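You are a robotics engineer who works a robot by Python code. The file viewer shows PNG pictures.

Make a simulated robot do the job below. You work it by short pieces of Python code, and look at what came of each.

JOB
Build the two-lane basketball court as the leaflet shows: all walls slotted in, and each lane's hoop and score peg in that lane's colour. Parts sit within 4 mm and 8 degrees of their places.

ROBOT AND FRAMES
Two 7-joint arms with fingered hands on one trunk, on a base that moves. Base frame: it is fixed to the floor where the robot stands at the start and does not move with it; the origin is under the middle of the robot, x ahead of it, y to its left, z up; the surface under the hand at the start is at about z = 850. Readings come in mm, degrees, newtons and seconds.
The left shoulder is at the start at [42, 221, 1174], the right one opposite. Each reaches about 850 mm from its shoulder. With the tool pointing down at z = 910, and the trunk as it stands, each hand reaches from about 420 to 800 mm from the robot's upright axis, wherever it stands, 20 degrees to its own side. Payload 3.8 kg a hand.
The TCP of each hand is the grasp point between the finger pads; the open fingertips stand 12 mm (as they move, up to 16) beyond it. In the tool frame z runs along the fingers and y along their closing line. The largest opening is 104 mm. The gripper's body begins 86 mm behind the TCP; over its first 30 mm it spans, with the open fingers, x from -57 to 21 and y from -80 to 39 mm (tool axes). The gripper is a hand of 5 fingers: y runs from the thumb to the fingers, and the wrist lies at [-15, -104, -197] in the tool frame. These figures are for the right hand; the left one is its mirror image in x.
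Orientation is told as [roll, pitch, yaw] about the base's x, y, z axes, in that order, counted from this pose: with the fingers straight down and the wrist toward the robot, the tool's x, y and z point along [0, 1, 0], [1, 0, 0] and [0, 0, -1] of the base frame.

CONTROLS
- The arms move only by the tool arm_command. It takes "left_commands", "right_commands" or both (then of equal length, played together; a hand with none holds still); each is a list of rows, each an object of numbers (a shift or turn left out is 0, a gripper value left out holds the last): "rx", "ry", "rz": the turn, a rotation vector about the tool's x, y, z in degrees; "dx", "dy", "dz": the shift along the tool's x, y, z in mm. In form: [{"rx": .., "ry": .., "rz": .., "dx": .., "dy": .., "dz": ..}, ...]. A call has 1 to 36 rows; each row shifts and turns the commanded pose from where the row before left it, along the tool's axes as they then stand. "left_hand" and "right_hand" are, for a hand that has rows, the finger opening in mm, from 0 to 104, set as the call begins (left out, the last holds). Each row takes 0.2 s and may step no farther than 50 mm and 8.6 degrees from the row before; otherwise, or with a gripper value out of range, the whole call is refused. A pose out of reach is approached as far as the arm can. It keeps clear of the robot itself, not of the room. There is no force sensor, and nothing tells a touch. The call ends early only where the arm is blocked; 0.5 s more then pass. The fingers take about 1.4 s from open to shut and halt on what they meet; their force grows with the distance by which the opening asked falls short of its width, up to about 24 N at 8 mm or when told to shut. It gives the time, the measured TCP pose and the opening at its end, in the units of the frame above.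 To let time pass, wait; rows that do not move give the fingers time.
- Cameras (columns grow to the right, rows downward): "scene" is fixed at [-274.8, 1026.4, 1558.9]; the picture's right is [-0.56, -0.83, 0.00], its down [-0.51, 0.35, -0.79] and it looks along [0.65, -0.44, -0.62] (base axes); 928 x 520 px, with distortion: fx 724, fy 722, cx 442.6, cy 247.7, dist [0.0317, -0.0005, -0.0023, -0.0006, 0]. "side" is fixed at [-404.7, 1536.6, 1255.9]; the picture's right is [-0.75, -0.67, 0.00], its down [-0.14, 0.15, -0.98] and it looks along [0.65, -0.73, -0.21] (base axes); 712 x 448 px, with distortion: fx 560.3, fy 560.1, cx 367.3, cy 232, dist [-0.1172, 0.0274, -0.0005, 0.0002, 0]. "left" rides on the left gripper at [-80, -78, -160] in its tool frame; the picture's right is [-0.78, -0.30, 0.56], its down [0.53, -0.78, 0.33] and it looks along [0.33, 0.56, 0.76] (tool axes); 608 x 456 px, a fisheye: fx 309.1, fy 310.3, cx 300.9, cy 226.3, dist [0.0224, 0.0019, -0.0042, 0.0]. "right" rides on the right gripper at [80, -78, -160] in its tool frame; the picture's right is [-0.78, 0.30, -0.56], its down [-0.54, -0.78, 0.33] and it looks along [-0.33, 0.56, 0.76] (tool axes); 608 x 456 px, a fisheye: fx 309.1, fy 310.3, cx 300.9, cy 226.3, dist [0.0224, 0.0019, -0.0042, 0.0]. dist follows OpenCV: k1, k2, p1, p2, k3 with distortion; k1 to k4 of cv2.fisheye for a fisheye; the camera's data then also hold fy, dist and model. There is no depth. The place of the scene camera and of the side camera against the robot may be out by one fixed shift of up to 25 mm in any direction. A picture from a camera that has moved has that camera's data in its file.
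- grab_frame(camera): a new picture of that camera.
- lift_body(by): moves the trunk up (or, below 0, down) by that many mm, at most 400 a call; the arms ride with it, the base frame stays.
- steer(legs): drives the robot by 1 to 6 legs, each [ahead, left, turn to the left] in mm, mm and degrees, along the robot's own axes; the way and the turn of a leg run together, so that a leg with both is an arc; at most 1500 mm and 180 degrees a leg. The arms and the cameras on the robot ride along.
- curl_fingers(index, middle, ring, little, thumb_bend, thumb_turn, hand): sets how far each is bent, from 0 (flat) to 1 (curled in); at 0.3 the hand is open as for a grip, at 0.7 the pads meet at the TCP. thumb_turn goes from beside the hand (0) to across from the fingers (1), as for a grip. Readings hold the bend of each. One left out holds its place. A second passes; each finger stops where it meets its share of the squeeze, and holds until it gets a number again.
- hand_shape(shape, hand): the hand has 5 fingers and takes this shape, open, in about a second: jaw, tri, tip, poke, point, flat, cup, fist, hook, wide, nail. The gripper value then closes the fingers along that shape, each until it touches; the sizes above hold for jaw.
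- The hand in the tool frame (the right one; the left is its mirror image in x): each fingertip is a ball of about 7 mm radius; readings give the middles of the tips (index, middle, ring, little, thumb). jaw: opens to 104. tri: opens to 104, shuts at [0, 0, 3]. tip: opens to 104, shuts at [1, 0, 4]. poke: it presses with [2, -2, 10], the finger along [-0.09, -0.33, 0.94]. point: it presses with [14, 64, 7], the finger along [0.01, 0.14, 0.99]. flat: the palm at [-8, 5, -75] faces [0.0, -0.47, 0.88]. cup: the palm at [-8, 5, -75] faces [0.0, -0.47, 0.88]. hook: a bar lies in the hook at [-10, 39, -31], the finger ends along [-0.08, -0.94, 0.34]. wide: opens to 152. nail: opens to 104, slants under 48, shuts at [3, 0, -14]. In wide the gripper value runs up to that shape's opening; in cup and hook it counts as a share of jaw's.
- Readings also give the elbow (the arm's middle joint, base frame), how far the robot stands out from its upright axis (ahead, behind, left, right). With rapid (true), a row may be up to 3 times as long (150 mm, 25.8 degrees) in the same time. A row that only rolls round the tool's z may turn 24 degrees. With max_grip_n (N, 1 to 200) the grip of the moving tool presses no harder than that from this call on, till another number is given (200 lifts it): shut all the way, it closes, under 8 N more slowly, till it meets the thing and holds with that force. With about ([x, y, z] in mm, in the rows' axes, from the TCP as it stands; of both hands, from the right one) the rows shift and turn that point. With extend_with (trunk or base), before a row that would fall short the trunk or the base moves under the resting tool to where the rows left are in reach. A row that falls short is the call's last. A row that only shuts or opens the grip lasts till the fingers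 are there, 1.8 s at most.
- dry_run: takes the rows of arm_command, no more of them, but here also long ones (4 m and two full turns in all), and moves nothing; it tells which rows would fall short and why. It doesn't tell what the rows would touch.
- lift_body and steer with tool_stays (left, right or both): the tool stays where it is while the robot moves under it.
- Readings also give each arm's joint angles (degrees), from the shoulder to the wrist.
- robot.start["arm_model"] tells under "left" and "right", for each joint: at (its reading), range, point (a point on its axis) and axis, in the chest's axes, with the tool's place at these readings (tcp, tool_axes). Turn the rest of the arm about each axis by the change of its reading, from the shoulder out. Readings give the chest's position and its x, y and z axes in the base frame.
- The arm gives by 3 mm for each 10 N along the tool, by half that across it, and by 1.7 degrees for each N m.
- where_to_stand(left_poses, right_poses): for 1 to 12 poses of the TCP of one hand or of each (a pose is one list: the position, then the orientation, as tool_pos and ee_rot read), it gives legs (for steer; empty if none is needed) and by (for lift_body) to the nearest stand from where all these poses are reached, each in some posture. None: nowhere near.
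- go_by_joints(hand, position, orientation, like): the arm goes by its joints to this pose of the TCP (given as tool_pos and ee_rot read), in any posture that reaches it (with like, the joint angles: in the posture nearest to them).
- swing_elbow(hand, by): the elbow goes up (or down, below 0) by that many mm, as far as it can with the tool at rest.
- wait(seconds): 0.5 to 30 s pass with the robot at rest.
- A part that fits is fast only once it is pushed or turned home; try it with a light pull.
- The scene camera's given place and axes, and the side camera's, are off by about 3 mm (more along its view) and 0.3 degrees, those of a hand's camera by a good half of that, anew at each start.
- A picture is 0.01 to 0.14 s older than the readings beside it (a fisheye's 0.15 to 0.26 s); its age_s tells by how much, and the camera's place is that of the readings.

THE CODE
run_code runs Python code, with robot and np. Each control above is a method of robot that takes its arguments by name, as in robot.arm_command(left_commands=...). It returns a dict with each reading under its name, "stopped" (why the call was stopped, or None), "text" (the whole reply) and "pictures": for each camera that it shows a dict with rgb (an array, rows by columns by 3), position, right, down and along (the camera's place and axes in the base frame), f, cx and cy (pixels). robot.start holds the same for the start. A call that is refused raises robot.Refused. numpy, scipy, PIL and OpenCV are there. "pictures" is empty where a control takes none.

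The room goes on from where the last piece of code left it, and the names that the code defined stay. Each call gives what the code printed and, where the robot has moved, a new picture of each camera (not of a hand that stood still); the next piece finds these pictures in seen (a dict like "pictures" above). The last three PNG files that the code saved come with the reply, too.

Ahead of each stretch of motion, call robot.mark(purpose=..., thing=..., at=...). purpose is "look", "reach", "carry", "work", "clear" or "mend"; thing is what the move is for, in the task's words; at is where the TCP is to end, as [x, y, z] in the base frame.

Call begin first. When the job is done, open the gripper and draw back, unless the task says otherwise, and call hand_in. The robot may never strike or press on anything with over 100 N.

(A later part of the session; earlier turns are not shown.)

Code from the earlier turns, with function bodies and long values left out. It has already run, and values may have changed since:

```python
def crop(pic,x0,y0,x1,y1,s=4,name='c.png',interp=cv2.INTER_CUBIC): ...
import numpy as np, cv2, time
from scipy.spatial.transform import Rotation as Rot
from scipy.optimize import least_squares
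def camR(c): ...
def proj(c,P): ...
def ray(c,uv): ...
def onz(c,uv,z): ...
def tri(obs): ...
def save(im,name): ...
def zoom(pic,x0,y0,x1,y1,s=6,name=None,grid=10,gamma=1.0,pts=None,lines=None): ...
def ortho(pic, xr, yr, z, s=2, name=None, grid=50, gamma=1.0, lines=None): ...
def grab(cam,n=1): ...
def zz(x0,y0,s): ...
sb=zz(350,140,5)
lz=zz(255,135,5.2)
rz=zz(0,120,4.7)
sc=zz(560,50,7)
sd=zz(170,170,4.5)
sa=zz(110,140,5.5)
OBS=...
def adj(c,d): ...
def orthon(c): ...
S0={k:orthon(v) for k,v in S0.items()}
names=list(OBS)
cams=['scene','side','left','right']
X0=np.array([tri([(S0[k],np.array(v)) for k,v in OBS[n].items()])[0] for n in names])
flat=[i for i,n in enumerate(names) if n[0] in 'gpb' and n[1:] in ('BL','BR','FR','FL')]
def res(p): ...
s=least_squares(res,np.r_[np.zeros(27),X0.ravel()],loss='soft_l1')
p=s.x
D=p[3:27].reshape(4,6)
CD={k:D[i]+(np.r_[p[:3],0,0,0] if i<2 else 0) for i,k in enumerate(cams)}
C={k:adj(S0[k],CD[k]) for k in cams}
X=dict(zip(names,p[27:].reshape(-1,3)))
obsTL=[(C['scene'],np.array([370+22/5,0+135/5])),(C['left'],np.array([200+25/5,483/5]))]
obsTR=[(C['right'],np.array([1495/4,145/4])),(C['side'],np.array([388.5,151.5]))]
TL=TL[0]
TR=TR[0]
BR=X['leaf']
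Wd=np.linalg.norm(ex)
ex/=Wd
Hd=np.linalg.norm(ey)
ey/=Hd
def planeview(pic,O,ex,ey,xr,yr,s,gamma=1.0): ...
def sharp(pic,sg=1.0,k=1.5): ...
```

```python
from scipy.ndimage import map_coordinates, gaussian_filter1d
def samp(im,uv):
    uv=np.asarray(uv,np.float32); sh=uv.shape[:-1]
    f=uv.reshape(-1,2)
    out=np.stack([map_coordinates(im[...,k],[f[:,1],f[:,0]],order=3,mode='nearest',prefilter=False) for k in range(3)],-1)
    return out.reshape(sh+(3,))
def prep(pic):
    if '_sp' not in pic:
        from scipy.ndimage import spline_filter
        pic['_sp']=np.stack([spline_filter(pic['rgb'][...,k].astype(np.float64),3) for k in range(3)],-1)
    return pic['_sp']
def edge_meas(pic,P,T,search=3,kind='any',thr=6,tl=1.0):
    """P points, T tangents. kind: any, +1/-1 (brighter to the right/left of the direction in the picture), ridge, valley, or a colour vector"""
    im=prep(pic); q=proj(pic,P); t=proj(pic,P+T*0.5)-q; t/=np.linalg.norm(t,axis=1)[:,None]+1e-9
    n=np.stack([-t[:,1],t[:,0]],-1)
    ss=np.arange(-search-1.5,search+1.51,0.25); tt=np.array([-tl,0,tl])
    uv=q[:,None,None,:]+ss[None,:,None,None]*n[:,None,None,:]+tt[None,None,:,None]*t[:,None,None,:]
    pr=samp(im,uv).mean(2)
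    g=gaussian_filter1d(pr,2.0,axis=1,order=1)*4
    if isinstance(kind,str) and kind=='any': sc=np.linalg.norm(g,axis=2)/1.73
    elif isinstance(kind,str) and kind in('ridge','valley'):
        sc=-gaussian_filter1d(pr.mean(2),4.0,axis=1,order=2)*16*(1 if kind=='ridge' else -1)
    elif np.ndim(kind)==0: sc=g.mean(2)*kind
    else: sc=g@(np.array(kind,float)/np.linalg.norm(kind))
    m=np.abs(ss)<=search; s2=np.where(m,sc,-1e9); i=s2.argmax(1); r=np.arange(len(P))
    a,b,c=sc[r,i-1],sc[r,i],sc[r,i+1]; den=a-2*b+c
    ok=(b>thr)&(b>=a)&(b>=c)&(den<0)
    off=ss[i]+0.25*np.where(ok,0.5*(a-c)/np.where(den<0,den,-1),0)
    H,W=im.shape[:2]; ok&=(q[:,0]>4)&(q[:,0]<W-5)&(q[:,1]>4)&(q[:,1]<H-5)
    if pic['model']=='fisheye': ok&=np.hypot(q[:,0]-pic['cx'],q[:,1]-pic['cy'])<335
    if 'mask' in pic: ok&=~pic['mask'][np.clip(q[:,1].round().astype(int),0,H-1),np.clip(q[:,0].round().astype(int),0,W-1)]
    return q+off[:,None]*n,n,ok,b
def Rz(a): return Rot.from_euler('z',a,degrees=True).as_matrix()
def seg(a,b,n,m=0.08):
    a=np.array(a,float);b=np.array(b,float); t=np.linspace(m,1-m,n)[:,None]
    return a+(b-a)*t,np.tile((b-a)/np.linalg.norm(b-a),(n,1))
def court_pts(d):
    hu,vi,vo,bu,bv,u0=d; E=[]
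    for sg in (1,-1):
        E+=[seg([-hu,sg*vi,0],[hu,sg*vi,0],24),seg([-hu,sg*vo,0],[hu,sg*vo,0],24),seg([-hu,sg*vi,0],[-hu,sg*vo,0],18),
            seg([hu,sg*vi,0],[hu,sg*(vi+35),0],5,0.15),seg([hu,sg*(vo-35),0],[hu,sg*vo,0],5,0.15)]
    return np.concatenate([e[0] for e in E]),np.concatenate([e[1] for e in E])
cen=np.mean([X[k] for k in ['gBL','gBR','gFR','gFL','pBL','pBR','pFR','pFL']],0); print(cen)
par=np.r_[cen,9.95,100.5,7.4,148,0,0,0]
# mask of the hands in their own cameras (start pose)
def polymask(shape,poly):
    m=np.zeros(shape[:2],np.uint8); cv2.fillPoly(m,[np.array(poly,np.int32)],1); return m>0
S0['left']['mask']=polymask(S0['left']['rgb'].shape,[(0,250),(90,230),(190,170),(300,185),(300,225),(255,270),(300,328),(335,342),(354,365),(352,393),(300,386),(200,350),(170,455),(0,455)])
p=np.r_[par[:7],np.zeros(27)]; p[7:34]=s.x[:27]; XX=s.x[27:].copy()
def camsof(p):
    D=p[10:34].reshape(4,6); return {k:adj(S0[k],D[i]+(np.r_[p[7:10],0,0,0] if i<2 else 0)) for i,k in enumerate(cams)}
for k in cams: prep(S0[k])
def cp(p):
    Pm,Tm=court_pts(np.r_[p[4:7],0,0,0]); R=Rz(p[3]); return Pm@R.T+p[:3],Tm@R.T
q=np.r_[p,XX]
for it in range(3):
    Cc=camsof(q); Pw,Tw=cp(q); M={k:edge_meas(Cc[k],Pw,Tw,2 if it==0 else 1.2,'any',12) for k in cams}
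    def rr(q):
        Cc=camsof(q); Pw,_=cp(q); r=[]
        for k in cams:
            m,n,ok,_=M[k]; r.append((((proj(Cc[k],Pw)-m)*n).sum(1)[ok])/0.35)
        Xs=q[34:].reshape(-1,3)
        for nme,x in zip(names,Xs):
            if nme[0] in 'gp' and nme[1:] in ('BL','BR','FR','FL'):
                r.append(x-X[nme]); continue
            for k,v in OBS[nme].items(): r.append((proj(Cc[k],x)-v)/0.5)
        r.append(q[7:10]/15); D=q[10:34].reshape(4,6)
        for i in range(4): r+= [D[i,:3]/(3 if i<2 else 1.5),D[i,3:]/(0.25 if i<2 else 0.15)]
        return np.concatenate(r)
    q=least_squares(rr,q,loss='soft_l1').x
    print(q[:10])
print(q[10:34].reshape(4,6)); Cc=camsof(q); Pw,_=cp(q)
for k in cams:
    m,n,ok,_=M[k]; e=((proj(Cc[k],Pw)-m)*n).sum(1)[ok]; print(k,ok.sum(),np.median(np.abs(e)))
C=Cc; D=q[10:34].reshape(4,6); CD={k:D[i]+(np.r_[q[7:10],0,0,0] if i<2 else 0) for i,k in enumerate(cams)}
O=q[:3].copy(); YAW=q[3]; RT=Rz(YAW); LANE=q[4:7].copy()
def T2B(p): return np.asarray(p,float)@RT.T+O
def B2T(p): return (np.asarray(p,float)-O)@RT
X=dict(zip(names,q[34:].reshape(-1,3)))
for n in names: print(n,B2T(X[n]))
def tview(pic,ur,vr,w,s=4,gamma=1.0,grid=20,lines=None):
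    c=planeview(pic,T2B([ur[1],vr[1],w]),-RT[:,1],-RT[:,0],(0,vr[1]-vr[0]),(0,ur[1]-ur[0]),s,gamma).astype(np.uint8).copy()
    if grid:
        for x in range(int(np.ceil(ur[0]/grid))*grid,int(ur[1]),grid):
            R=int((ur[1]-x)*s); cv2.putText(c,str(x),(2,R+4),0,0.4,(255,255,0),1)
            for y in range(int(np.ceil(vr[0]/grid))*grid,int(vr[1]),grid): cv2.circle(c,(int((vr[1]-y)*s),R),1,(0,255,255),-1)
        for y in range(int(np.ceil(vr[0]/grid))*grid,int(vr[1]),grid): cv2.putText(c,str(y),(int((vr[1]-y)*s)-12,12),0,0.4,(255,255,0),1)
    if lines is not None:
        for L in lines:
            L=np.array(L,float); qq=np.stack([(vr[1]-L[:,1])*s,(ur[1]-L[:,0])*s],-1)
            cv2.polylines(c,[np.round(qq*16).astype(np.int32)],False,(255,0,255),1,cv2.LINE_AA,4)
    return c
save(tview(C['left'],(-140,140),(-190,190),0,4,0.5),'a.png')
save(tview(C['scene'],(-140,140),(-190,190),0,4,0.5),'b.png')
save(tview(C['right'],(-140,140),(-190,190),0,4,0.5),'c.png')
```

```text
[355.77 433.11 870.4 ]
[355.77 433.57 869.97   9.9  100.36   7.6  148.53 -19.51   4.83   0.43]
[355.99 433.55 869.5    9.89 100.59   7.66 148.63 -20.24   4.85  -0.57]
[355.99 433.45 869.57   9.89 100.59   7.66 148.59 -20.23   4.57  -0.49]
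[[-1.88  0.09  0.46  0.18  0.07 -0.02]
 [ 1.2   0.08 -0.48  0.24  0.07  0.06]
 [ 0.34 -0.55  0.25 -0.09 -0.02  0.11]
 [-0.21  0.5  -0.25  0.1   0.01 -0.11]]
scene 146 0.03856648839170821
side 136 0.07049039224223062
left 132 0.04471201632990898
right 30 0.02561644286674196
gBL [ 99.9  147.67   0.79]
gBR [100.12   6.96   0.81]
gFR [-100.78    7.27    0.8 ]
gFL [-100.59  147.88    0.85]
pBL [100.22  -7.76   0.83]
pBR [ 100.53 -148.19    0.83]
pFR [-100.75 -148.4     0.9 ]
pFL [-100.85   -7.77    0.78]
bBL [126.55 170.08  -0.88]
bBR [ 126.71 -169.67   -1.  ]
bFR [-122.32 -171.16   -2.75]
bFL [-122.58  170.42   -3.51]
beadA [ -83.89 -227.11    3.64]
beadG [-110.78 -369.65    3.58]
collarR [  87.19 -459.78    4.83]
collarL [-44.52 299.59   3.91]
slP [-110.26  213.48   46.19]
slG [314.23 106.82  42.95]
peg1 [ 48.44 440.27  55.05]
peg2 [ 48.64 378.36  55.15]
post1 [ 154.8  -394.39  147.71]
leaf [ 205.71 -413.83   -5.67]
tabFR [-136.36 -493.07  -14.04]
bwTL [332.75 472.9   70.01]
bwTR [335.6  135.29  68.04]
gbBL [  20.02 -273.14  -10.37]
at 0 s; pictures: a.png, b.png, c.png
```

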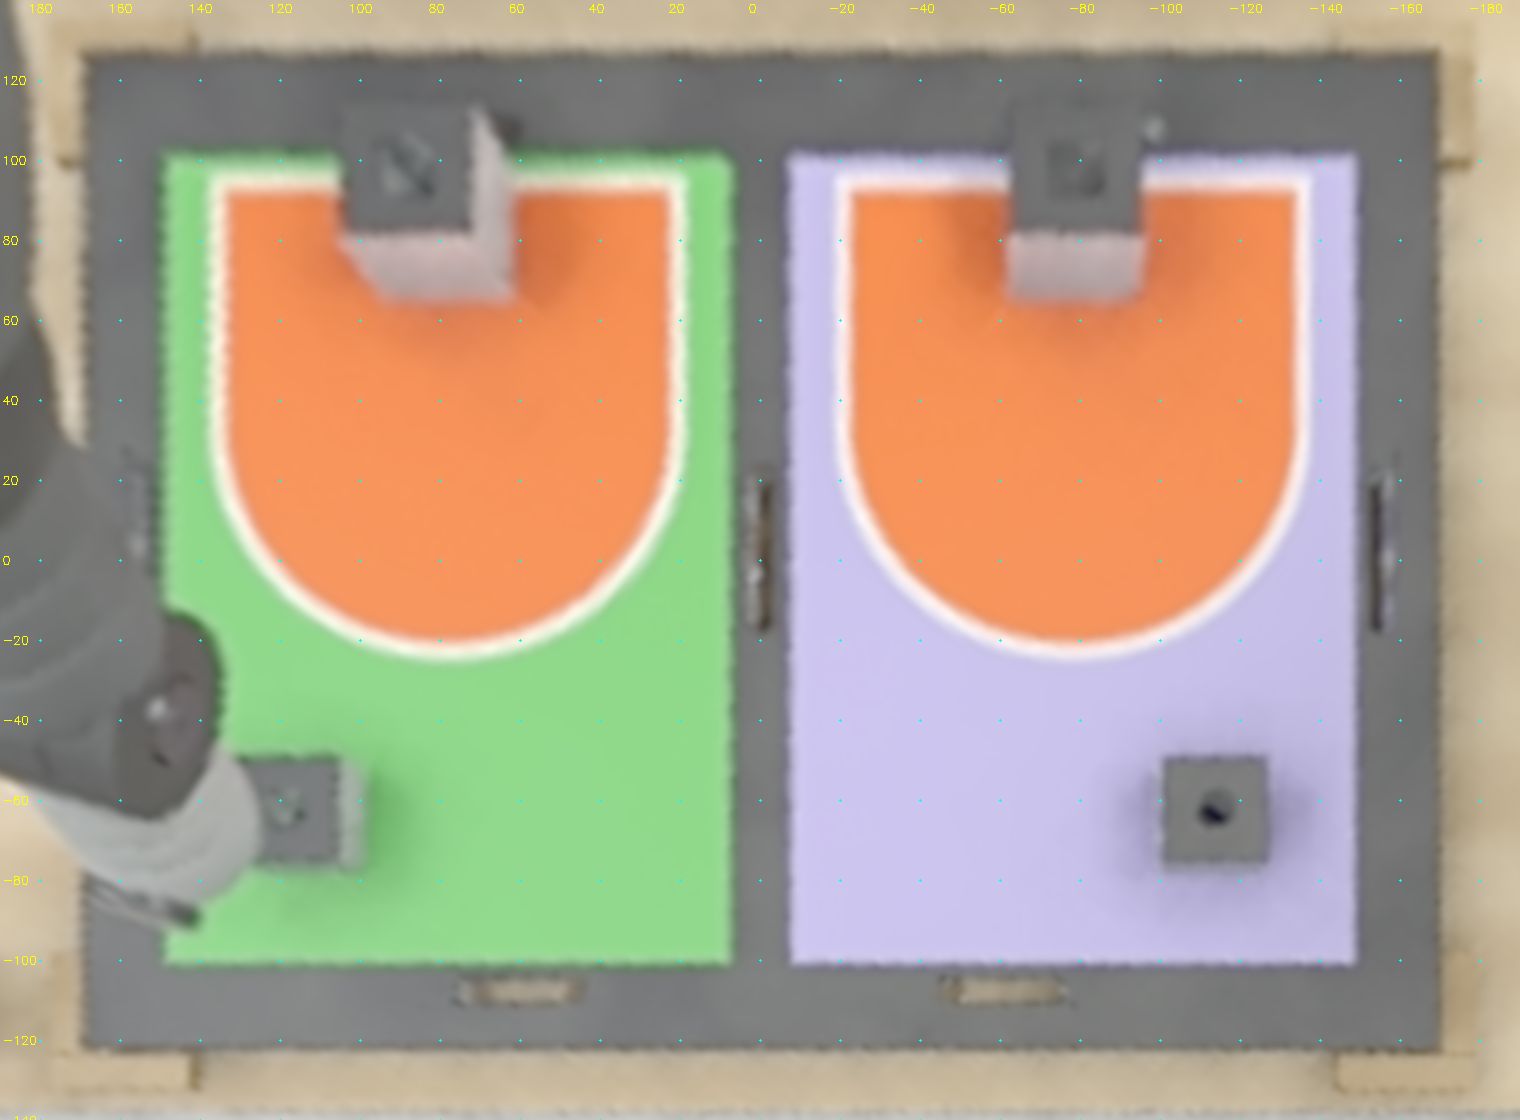

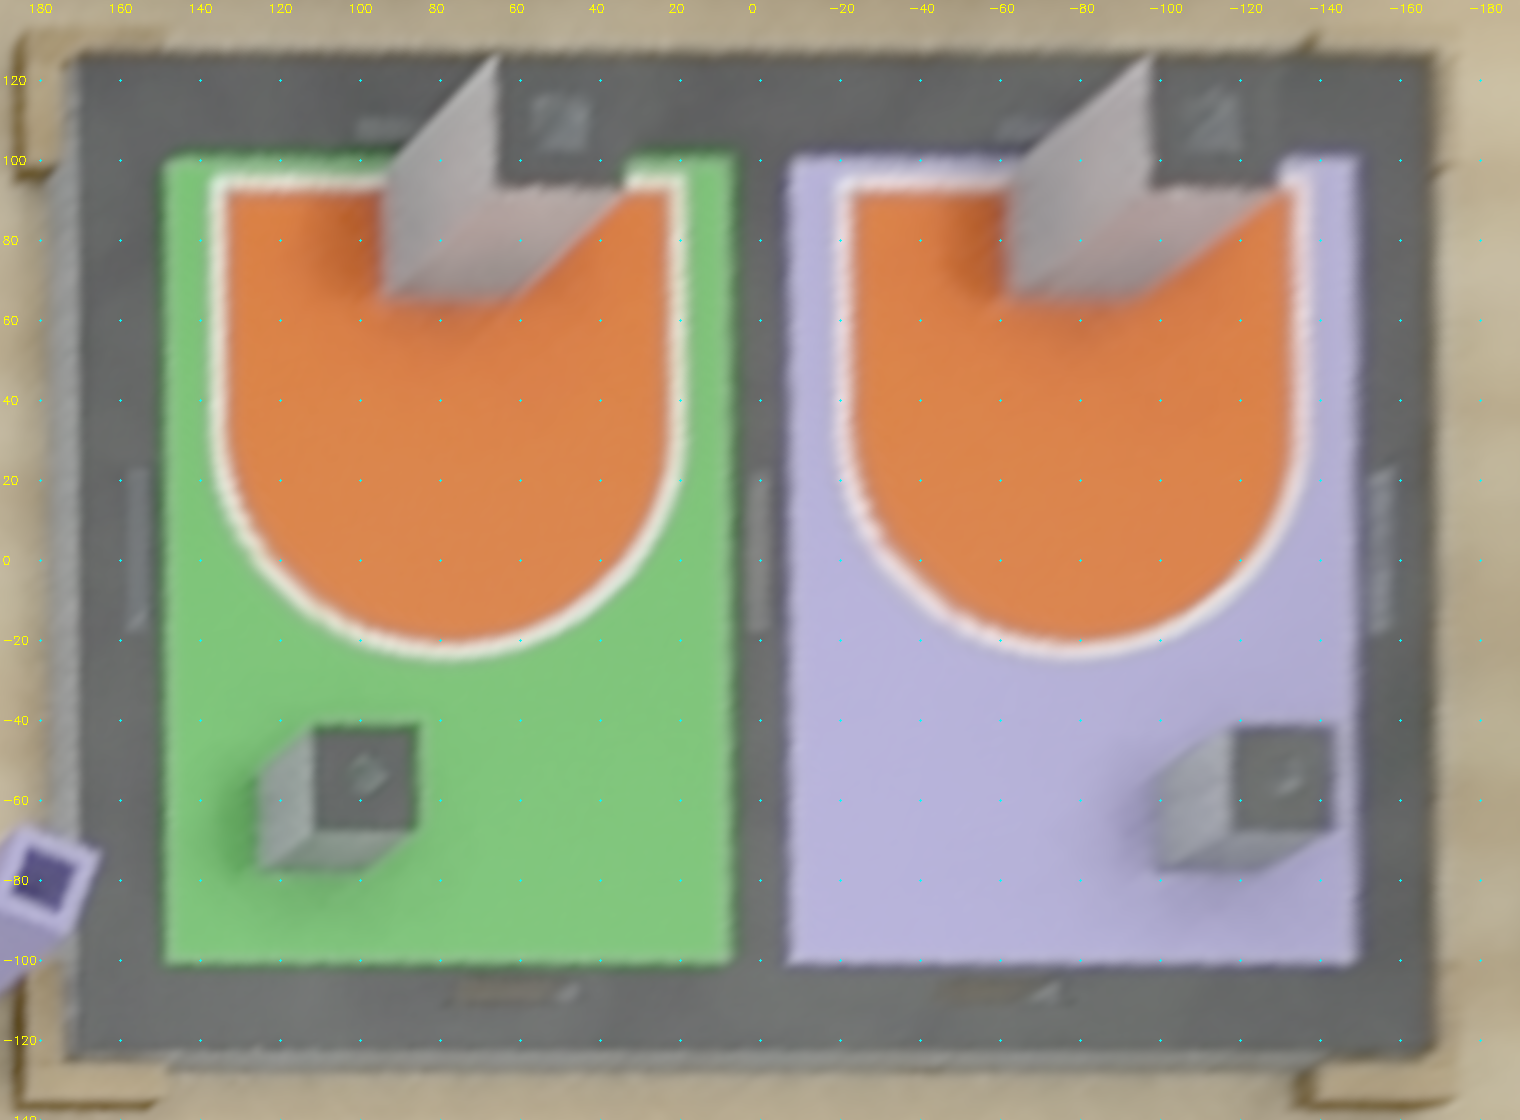

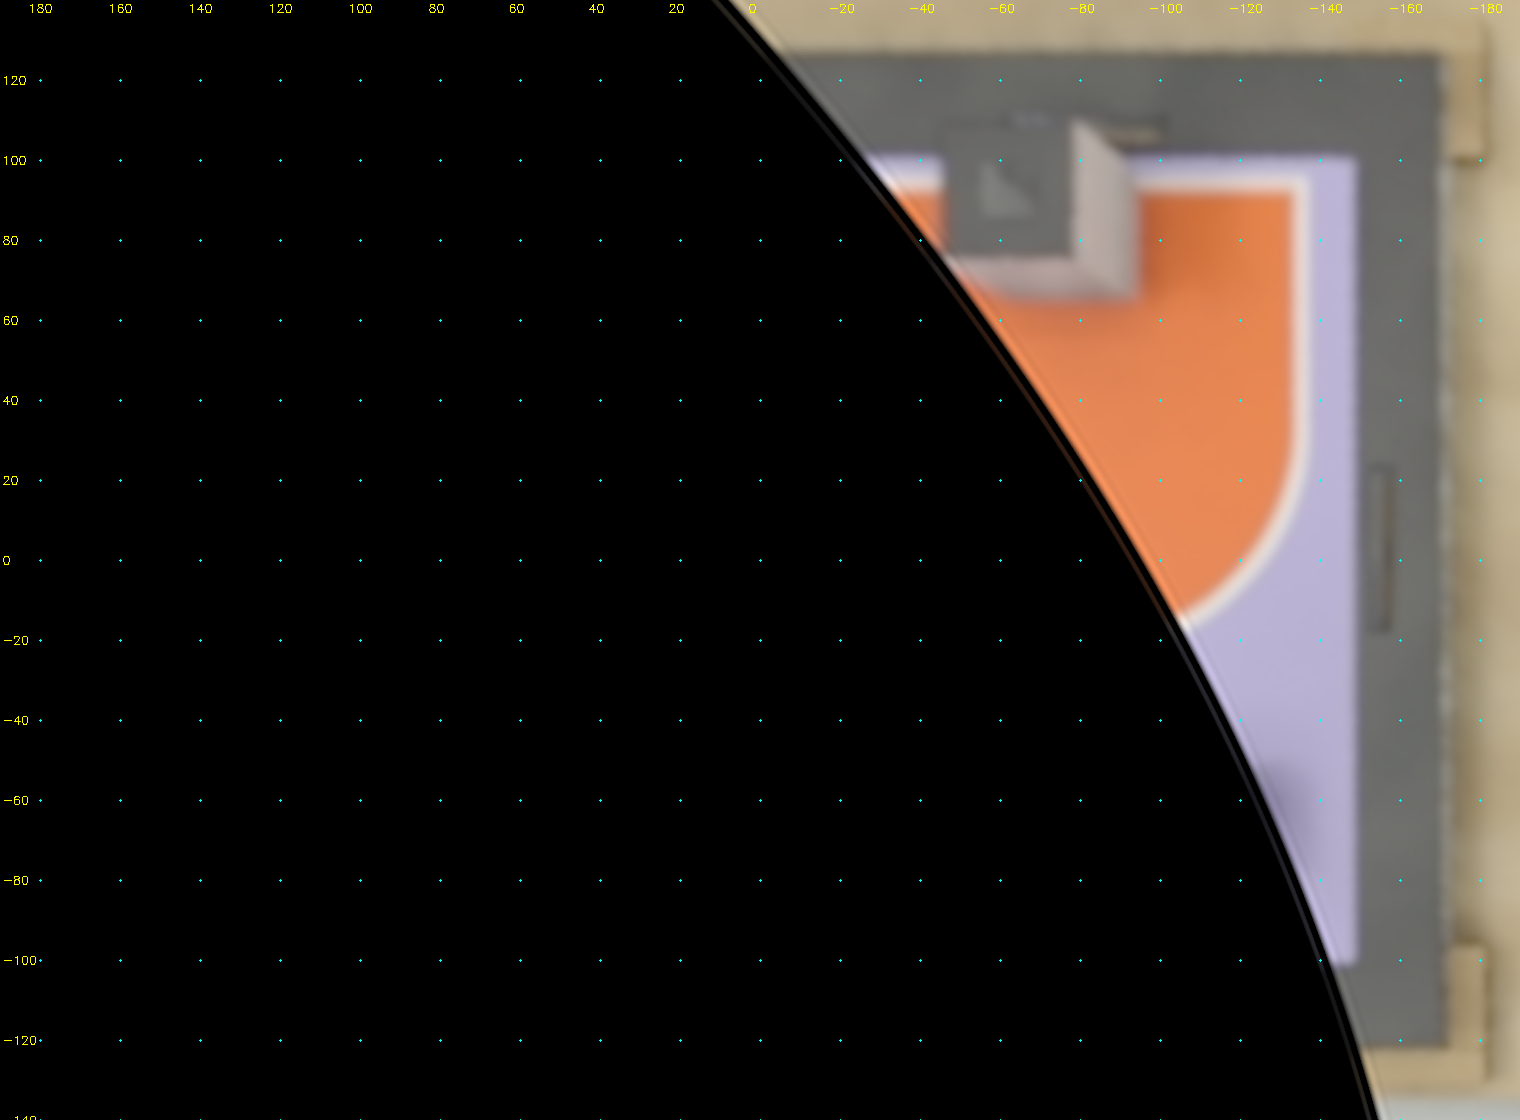

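```python
def tt(**k):
    p,e=tri([(C[c],np.array(v)) for c,v in k.items()]); return np.round(B2T(p),1),e
print('sw3 low top',tt(scene=sa(543,1115),side=sd(424,595)),'tall top',tt(scene=sa(1367,532),side=sd(752,382)))
print('sw2 low top',tt(scene=sa(400,973),side=sd(311,566)),'tall top',tt(scene=sa(1210,424),side=sd(646,365)))
print('sw1 low top',tt(scene=sa(267,838),side=sd(205,541)),'tall top',tt(scene=sa(1064,319),side=sd(546,347)))
print('fw',tt(scene=sb(88,462),left=lz(16,702)),tt(scene=sb(831,66),right=rz(468,72),side=sd(1045,305)))
def wview(pic,u,vr,wr,s=4,gamma=0.6,grid=10,lines=None):
    c=planeview(pic,T2B([u,vr[1],wr[1]]),-RT[:,1],np.array([0,0,-1.]),(0,vr[1]-vr[0]),(0,wr[1]-wr[0]),s,gamma).astype(np.uint8).copy()
    for x in range(int(np.ceil(wr[0]/grid))*grid,int(wr[1]),grid):
        R=int((wr[1]-x)*s); cv2.putText(c,str(x),(2,R+4),0,0.4,(255,255,0),1)
        for y in range(int(np.ceil(vr[0]/grid))*grid,int(vr[1]),grid): cv2.circle(c,(int((vr[1]-y)*s),R),1,(0,255,255),-1)
    for y in range(int(np.ceil(vr[0]/20))*20,int(vr[1]),20): cv2.putText(c,str(y),(int((vr[1]-y)*s)-12,12),0,0.4,(255,255,0),1)
    if lines is not None:
        for L in lines:
            L=np.array(L,float); qq=np.stack([(vr[1]-L[:,0])*s,(wr[1]-L[:,1])*s],-1)
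            cv2.polylines(c,[np.round(qq*16).astype(np.int32)],False,(255,0,255),1,cv2.LINE_AA,4)
    return c
save(np.vstack([wview(C[k],331,(120,490),(-25,85),4.2) for k in ['scene','side']]),'a.png')
save(np.vstack([wview(C[k],141,(200,490),(-25,85),5) for k in ['scene','side']]),'b.png')
save(np.vstack([wview(C[k],173,(-185,205),(-25,50),4) for k in ['scene','side','left','right']]),'c.png')
```

```text
sw3 low top (array([127. , 467.5,  28.1]), [[0.1, 0.1], [-0.0, -0.0]]) tall top (array([124.9, 225. ,  68.7]), [[0.1, 0.1], [-0.0, -0.0]])
sw2 low top (array([192.2, 468.3,  29. ]), [[-0.3, -0.2], [0.2, 0.1]]) tall top (array([191. , 225.2,  68.7]), [[-0.0, -0.0], [0.0, 0.0]])
sw1 low top (array([259.6, 467.8,  28.5]), [[-0.3, -0.2], [0.2, 0.1]]) tall top (array([257.4, 224.8,  69.5]), [[-0.1, -0.1], [0.0, 0.0]])
fw (array([167.8, 177.4,  28.5]), [[-0.2, -0.2], [0.2, 0.1]]) (array([ 165.8, -158.2,   28.8]), [[-0.1, -0.6], [-0.3, 0.8], [-0.2, 0.1]])
at 0 s; pictures: a.png, b.png, c.png
```

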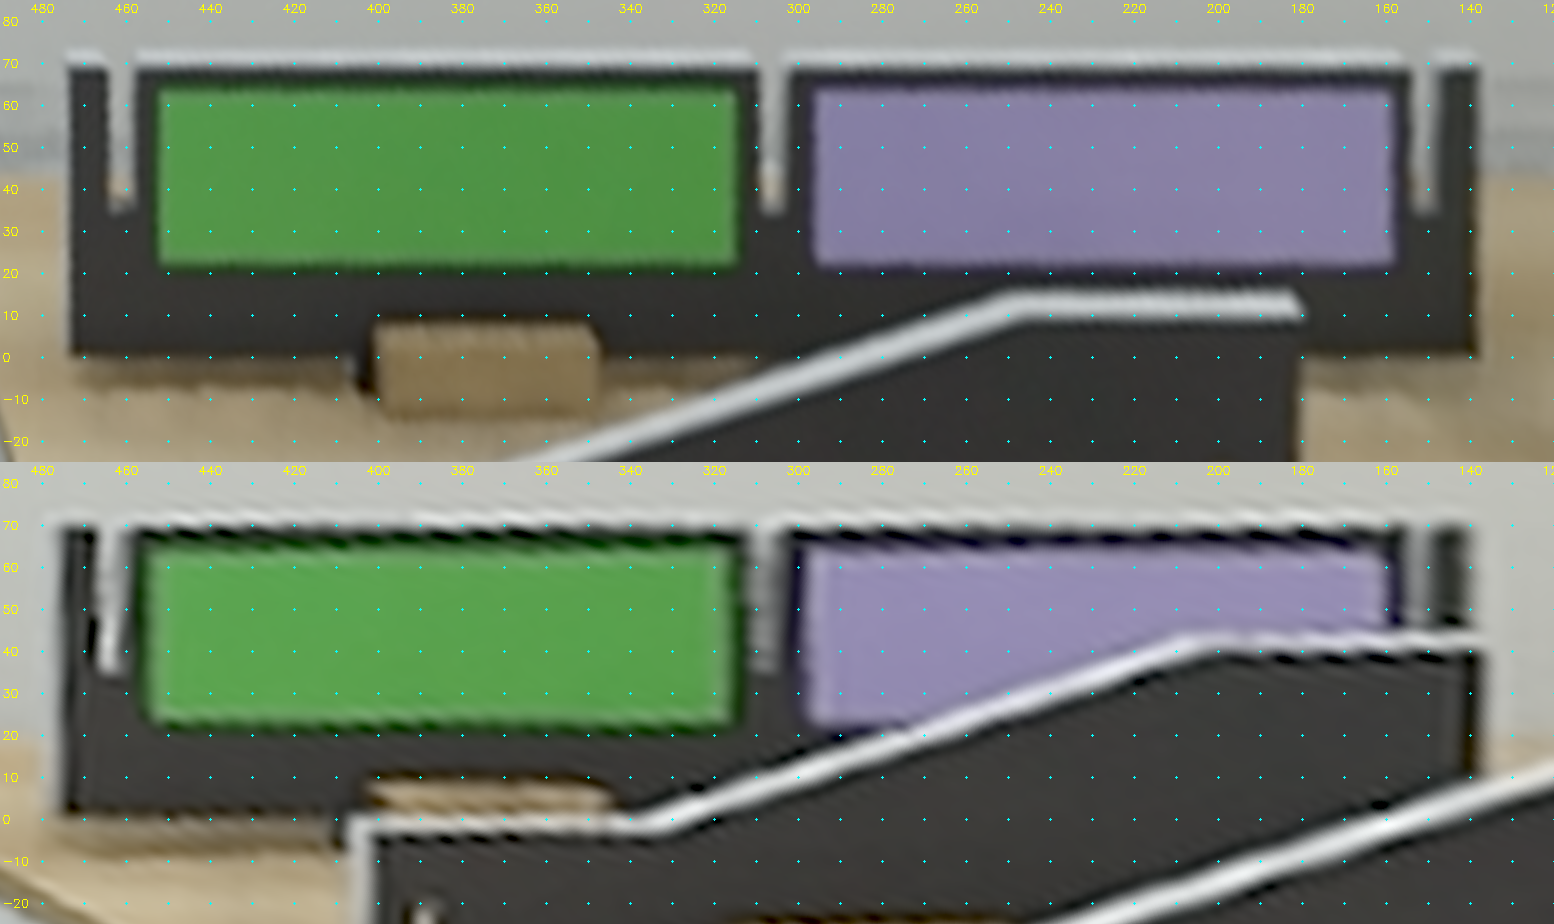

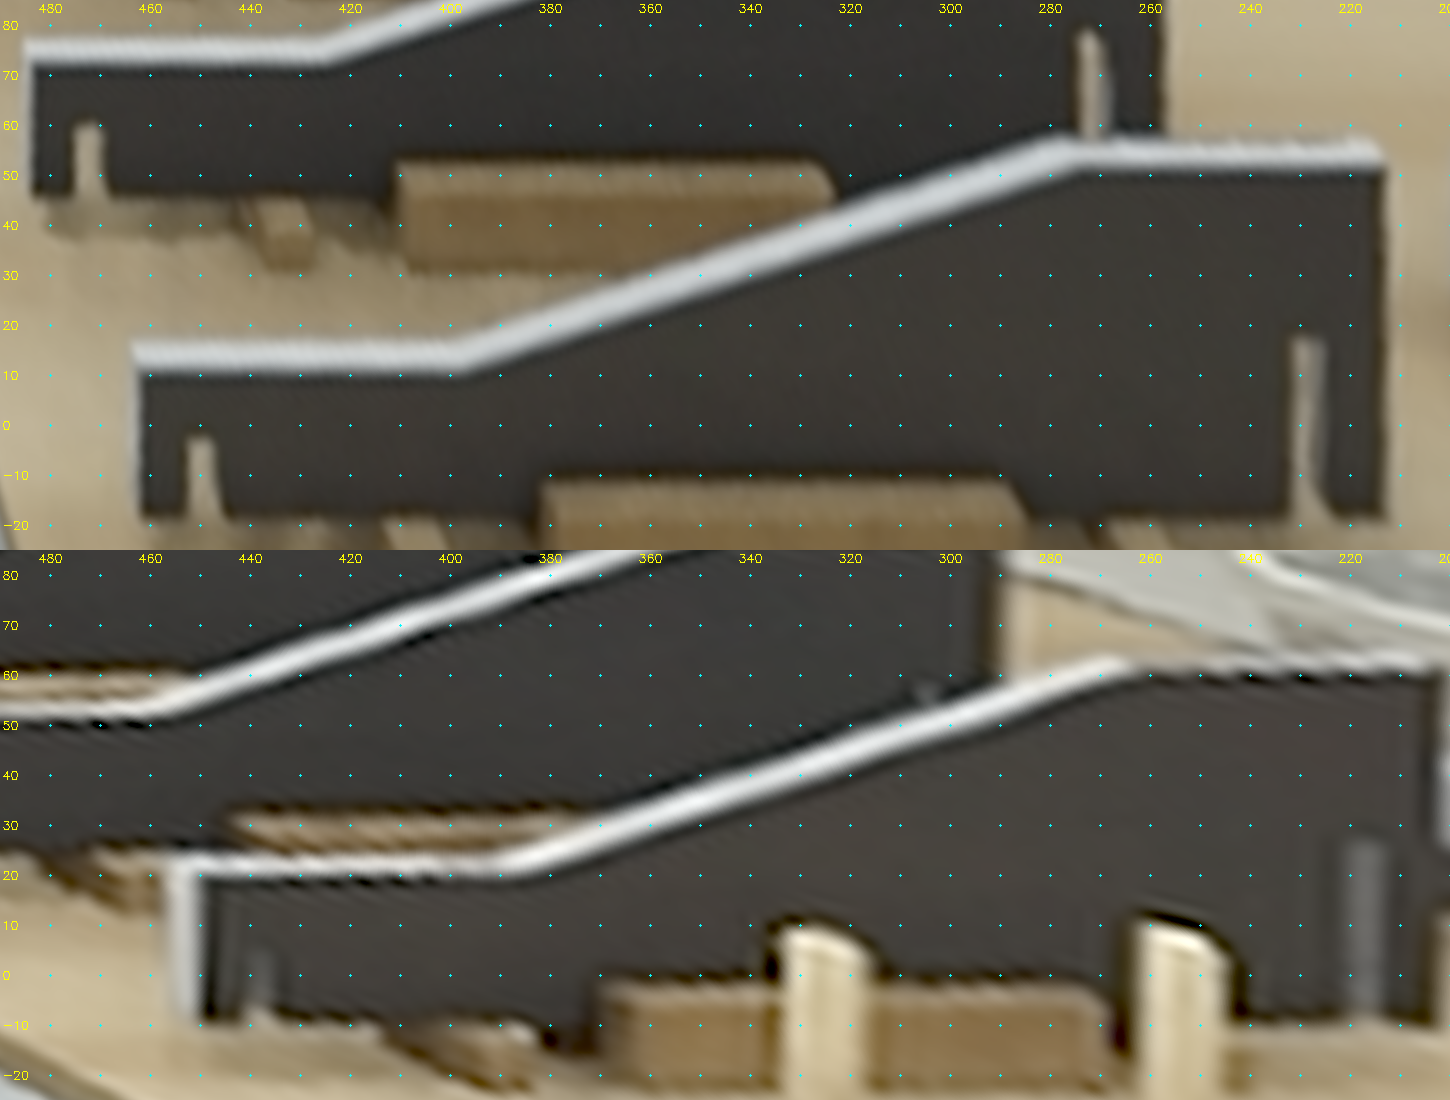

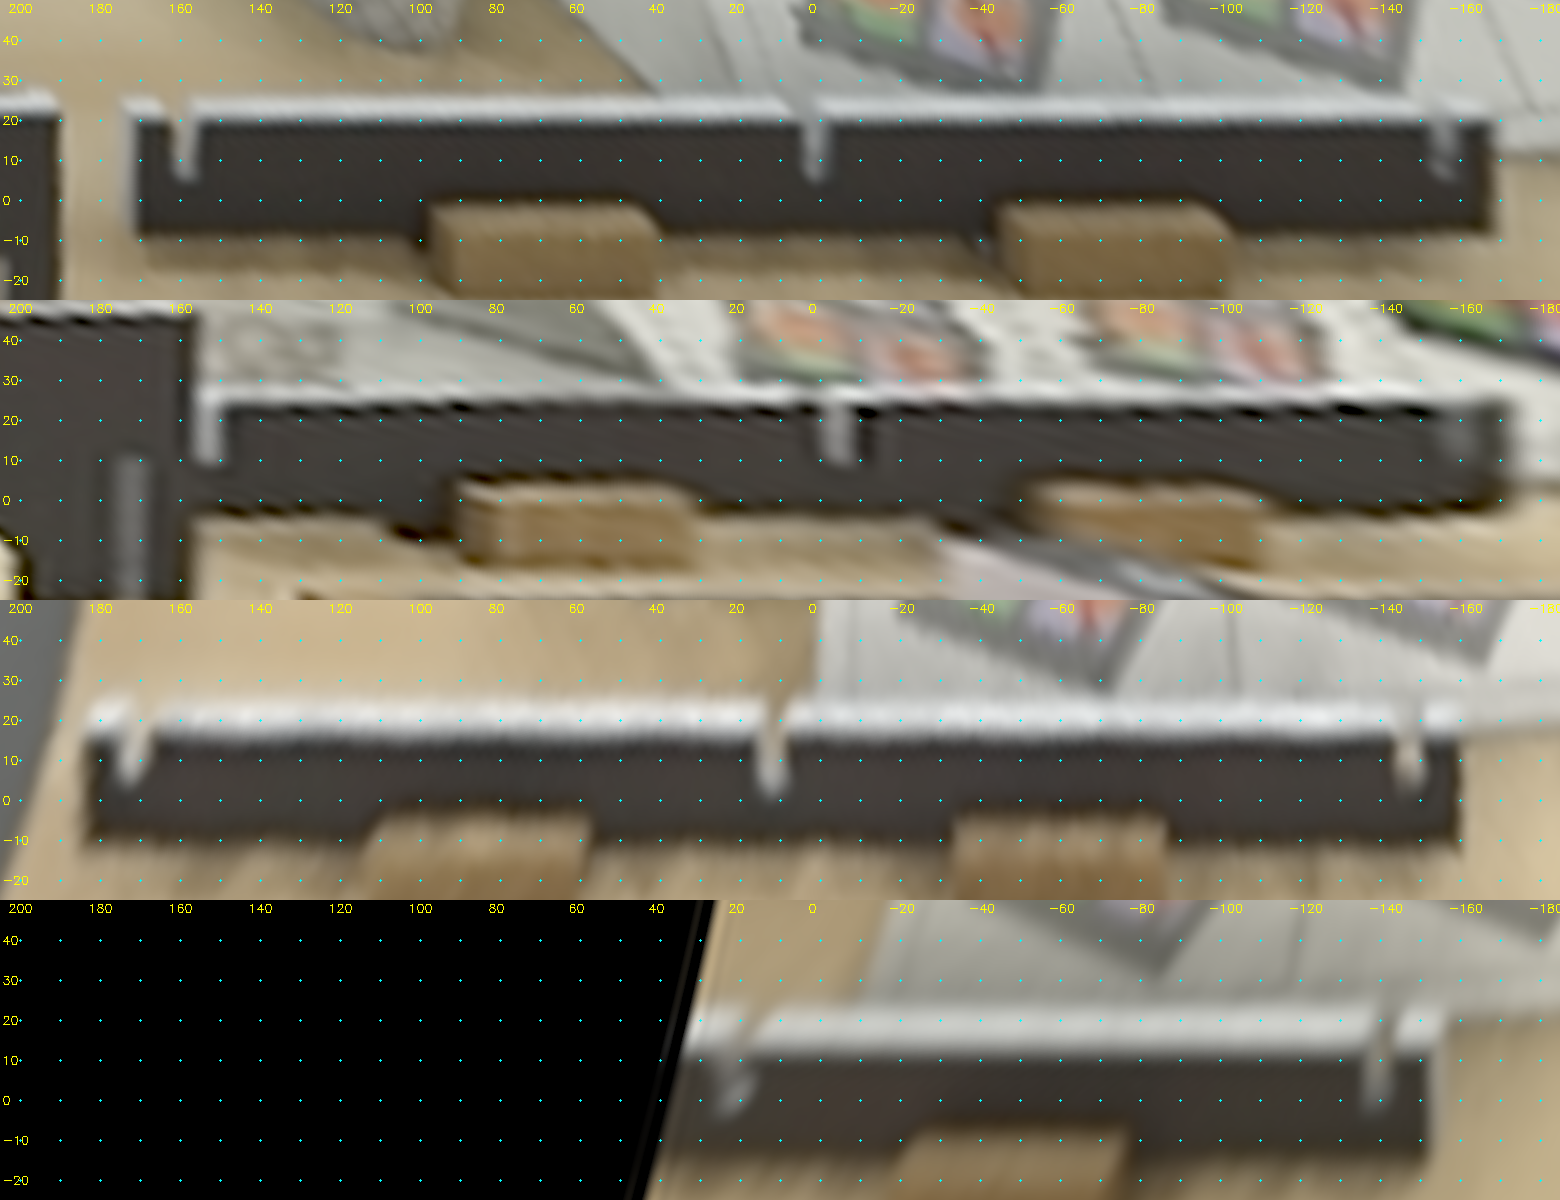

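```python
AM=robot.start['arm_model']; ST=robot.start
R0=np.array([[0,1,0],[1,0,0],[0,0,-1.]]).T
def eul2R(e): return Rot.from_euler('xyz',e,degrees=True).as_matrix()@R0
def R2eul(R): return Rot.from_matrix(R@R0.T).as_euler('xyz',degrees=True)
def rod(a,t):
    K=np.array([[0,-a[2],a[1]],[a[2],0,-a[0]],[-a[1],a[0],0]]); return np.eye(3)+np.sin(t)*K+(1-np.cos(t))*K@K
ARM={}
for h in ('left','right'):
    m=AM[h]; ax=np.array(m['axis']); ax/=np.linalg.norm(ax,axis=1)[:,None]
    U,_,Vt=np.linalg.svd(np.array(m['tool_axes']).T)
    ARM[h]=dict(at=np.array(m['at']),rg=np.array(m['range']),pt=np.array(m['point']),ax=ax,tcp=np.array(m['tcp']),R=U@Vt)
def fk(h,q):
    a=ARM[h]; R=np.eye(3); t=np.zeros(3); pts=[]; axs=[]
    for i in range(7):
        p=R@a['pt'][i]+t; w=R@a['ax'][i]; pts.append(p); axs.append(w)
        Ri=rod(w,np.radians(q[i]-a['at'][i])); R=Ri@R; t=Ri@(t-p)+p
    return R@a['tcp']+t,R@a['R'],np.array(pts),np.array(axs)
def ik(h,p,R,q0,it=60,ns=0.15):
    a=ARM[h]; q=np.array(q0,float); lo,hi=a['rg'][:,0],a['rg'][:,1]
    for k in range(it):
        pc,Rc,pts,axs=fk(h,q)
        e=np.r_[(p-pc)/200,Rot.from_matrix(R@Rc.T).as_rotvec()]
        J=np.vstack([np.cross(axs,pc-pts).T/200,axs.T])
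        Jp=J.T@np.linalg.inv(J@J.T+1e-3*np.eye(6))
        g=(np.exp(-(q-lo)/15)-np.exp(-(hi-q)/15))
        dq=Jp@e+(np.eye(7)-Jp@J)@g*(ns if k<it-12 else 0)
        dq*=min(1,0.3/np.abs(dq).max()) if np.abs(dq).max()>0 else 1
        q=np.clip(q+np.degrees(dq),lo,hi)
    pc,Rc,pts,axs=fk(h,q); err=np.linalg.norm(np.r_[p-pc,200*Rot.from_matrix(R@Rc.T).as_rotvec()])
    return q,err,np.minimum(q-lo,hi-q).min(),pts
CH_P=np.array(ST['chest position']); CH_R=np.array(ST['chest axes']).T
def stand_chest(u,v,hd=0,dz=0):
    # chest pose in the table frame
    Rh=Rz(hd); return np.array([u,v,0])+Rh@np.array([2.1,0,0])+[0,0,CH_P[2]+dz-O[2]],Rh@CH_R
def ikT(h,stand,p,e,q0=None,**k):
    cp_,cR=stand_chest(*stand); R=eul2R(e) if np.ndim(e)==1 else e
    q,err,mg,pts=ik(h,cR.T@(np.array(p,float)-cp_),cR.T@R,ARM[h]['at'] if q0 is None else q0,**k)
    return q,err,mg,pts@cR.T+cp_
print('robot in T',B2T([0,0,0]))
for h in ('left','right'): print(h,CH_R@fk(h,ARM[h]['at'])[0]+CH_P,ST[h+'_tool_pos'])
# reach map for the left arm, robot at the origin of a frame with w as on the table
for dz in (0,-100):
  for yaw in (-90,0,45,90):
    print('dz',dz,'yaw',yaw)
    for u in (700,600,500,400,300):
        row=[]
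        for v in (600,450,300,150,0,-150):
            best=None
            for q0 in (ARM['left']['at'],ARM['right']['at']*np.array([1,1,-1,1,-1,-1,-1])):
                q,err,mg,_=ikT('left',(0,0,0,dz),[u,v,50],[0,0,yaw],q0,it=45)
                sc_=mg if err<2 else -1
                best=sc_ if best is None else max(best,sc_)
            row.append(int(best))
        print(u,row)
```

```text
robot in T [-425.12 -365.89 -869.57]
left [ 290.44  421.5  1157.07] [290.9, 420.9, 1156.9]
right [ 423.61   71.7  1099.71] [424.6, 71.4, 1099.7]
dz 0 yaw -90
700 [-1, -1, -1, -1, -1, -1]
600 [-1, -1, 26, 36, 36, -1]
500 [-1, 22, 37, 46, 50, 29]
400 [9, 30, 37, 27, 31, 38]
300 [15, 31, 17, 6, 10, 29]
dz 0 yaw 0
700 [-1, 34, 55, 48, 25, -1]
600 [37, 62, 50, 41, 35, 13]
500 [60, 41, 25, 24, 26, 21]
400 [41, 22, 5, 3, 17, 19]
300 [22, 9, -1, -1, 2, 16]
dz 0 yaw 45
700 [-1, 40, 34, 29, -1, -1]
600 [53, 38, 24, 15, 14, -1]
500 [56, 35, 19, 9, 10, 3]
400 [38, 15, 6, 7, 13, 5]
300 [24, -1, -1, -1, 8, 1]
dz 0 yaw 90
700 [-1, -1, -1, -1, -1, -1]
600 [30, 13, 5, 3, -1, -1]
500 [23, 8, 5, 8, 6, -1]
400 [28, 9, 1, 1, -1, -1]
300 [25, 5, -1, -1, -1, -1]
dz -100 yaw -90
700 [-1, -1, -1, -1, -1, -1]
600 [-1, -1, 18, 28, 33, -1]
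500 [-1, 12, 26, 35, 40, 28]
400 [-1, 17, 32, 27, 31, 36]
300 [1, 19, 17, 5, 10, 29]
dz -100 yaw 0
700 [-1, 35, 44, 40, 25, -1]
600 [38, 47, 40, 32, 29, 13]
500 [53, 40, 25, 23, 22, 22]
400 [39, 22, 4, 2, 16, 21]
300 [22, 8, -1, -1, 2, 18]
dz -100 yaw 45
700 [-1, 36, 25, 21, -1, -1]
600 [40, 26, 16, 11, 11, -1]
500 [42, 26, 11, 11, 14, 3]
400 [37, 15, 5, 11, 17, 5]
300 [19, -1, -1, -1, 17, 3]
dz -100 yaw 90
700 [-1, -1, -1, -1, -1, -1]
600 [22, 5, 3, 3, -1, -1]
500 [11, 1, 4, 9, 6, -1]
400 [16, -1, 0, 9, 7, -1]
300 [25, 5, -1, -1, -1, -1]
at 0 s; pictures: none, as the robot has not moved
```

```python
p,e=tri([(C['left'],np.array([563,344.])),(C['right'],np.array([80,419.5])),(C['scene'],np.array([711,506.]))]); print('estop',p,e)
save(np.hstack([ortho(C[k],(-100,450),(-350,400),p[2]-25,0.7,gamma=0.7) for k in ['left','right','scene']]),'a.png')
zoom(C['scene'],480,150,928,520,3.3,'b.png',grid=40,gamma=0.7)
zoom(C['side'],340,0,712,448,3,'c.png',grid=40,gamma=0.7)
for dz in (100,200):
  for yaw in (-90,0):
    print('dz',dz,'yaw',yaw)
    for u in (780,740,700,600,500,400,350,300):
        row=[]
        for v in (600,450,300,150,0,-150):
            q,err,mg,_=ikT('left',(0,0,0,dz),[u,v,50],[0,0,yaw],None,it=45)
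            row.append(int(mg if err<2 else -1))
        print(u,row)
```

```text
estop [ 79.61 140.53 262.76] [[-0.6, -0.3], [0.3, 1.1], [-0.7, -0.1]]
dz 100 yaw -90
780 [-1, -1, -1, -1, -1, -1]
740 [-1, -1, -1, -1, -1, -1]
700 [-1, -1, -1, -1, -1, -1]
600 [-1, -1, 15, 43, 31, -1]
500 [-1, 30, 41, 53, 52, 26]
400 [-1, 32, 41, 34, 37, 37]
350 [22, 33, 33, 23, 27, 39]
300 [26, 35, 24, 13, 18, 35]
dz 100 yaw 0
780 [-1, -1, -1, -1, -1, -1]
740 [-1, -1, 16, 25, -1, -1]
700 [-1, -1, 50, 44, 19, -1]
600 [17, 69, 56, 53, 39, 9]
500 [49, 47, 32, 30, 34, 20]
400 [43, 29, 13, 11, 23, 21]
350 [37, 22, 4, 2, 16, 15]
300 [29, 16, -1, -1, 10, 9]
dz 200 yaw -90
780 [-1, -1, -1, -1, -1, -1]
740 [-1, -1, -1, -1, -1, -1]
700 [-1, -1, -1, -1, -1, -1]
600 [-1, -1, -1, -1, -1, -1]
500 [-1, -1, 38, 50, 46, 18]
400 [-1, 26, 36, 46, 49, 32]
350 [-1, 24, 38, 36, 39, 35]
300 [21, 24, 36, 27, 30, 36]
dz 200 yaw 0
780 [-1, -1, -1, -1, -1, -1]
740 [-1, -1, -1, -1, -1, -1]
700 [-1, -1, 23, 29, -1, -1]
600 [-1, 53, 64, 57, 34, -1]
500 [34, 50, 44, 42, 45, 16]
400 [12, 38, 26, 24, 35, 22]
350 [5, 29, 19, 17, 29, 23]
300 [6, 13, 13, 11, 24, 20]
at 0 s; pictures: a.png, b.png, c.png
```

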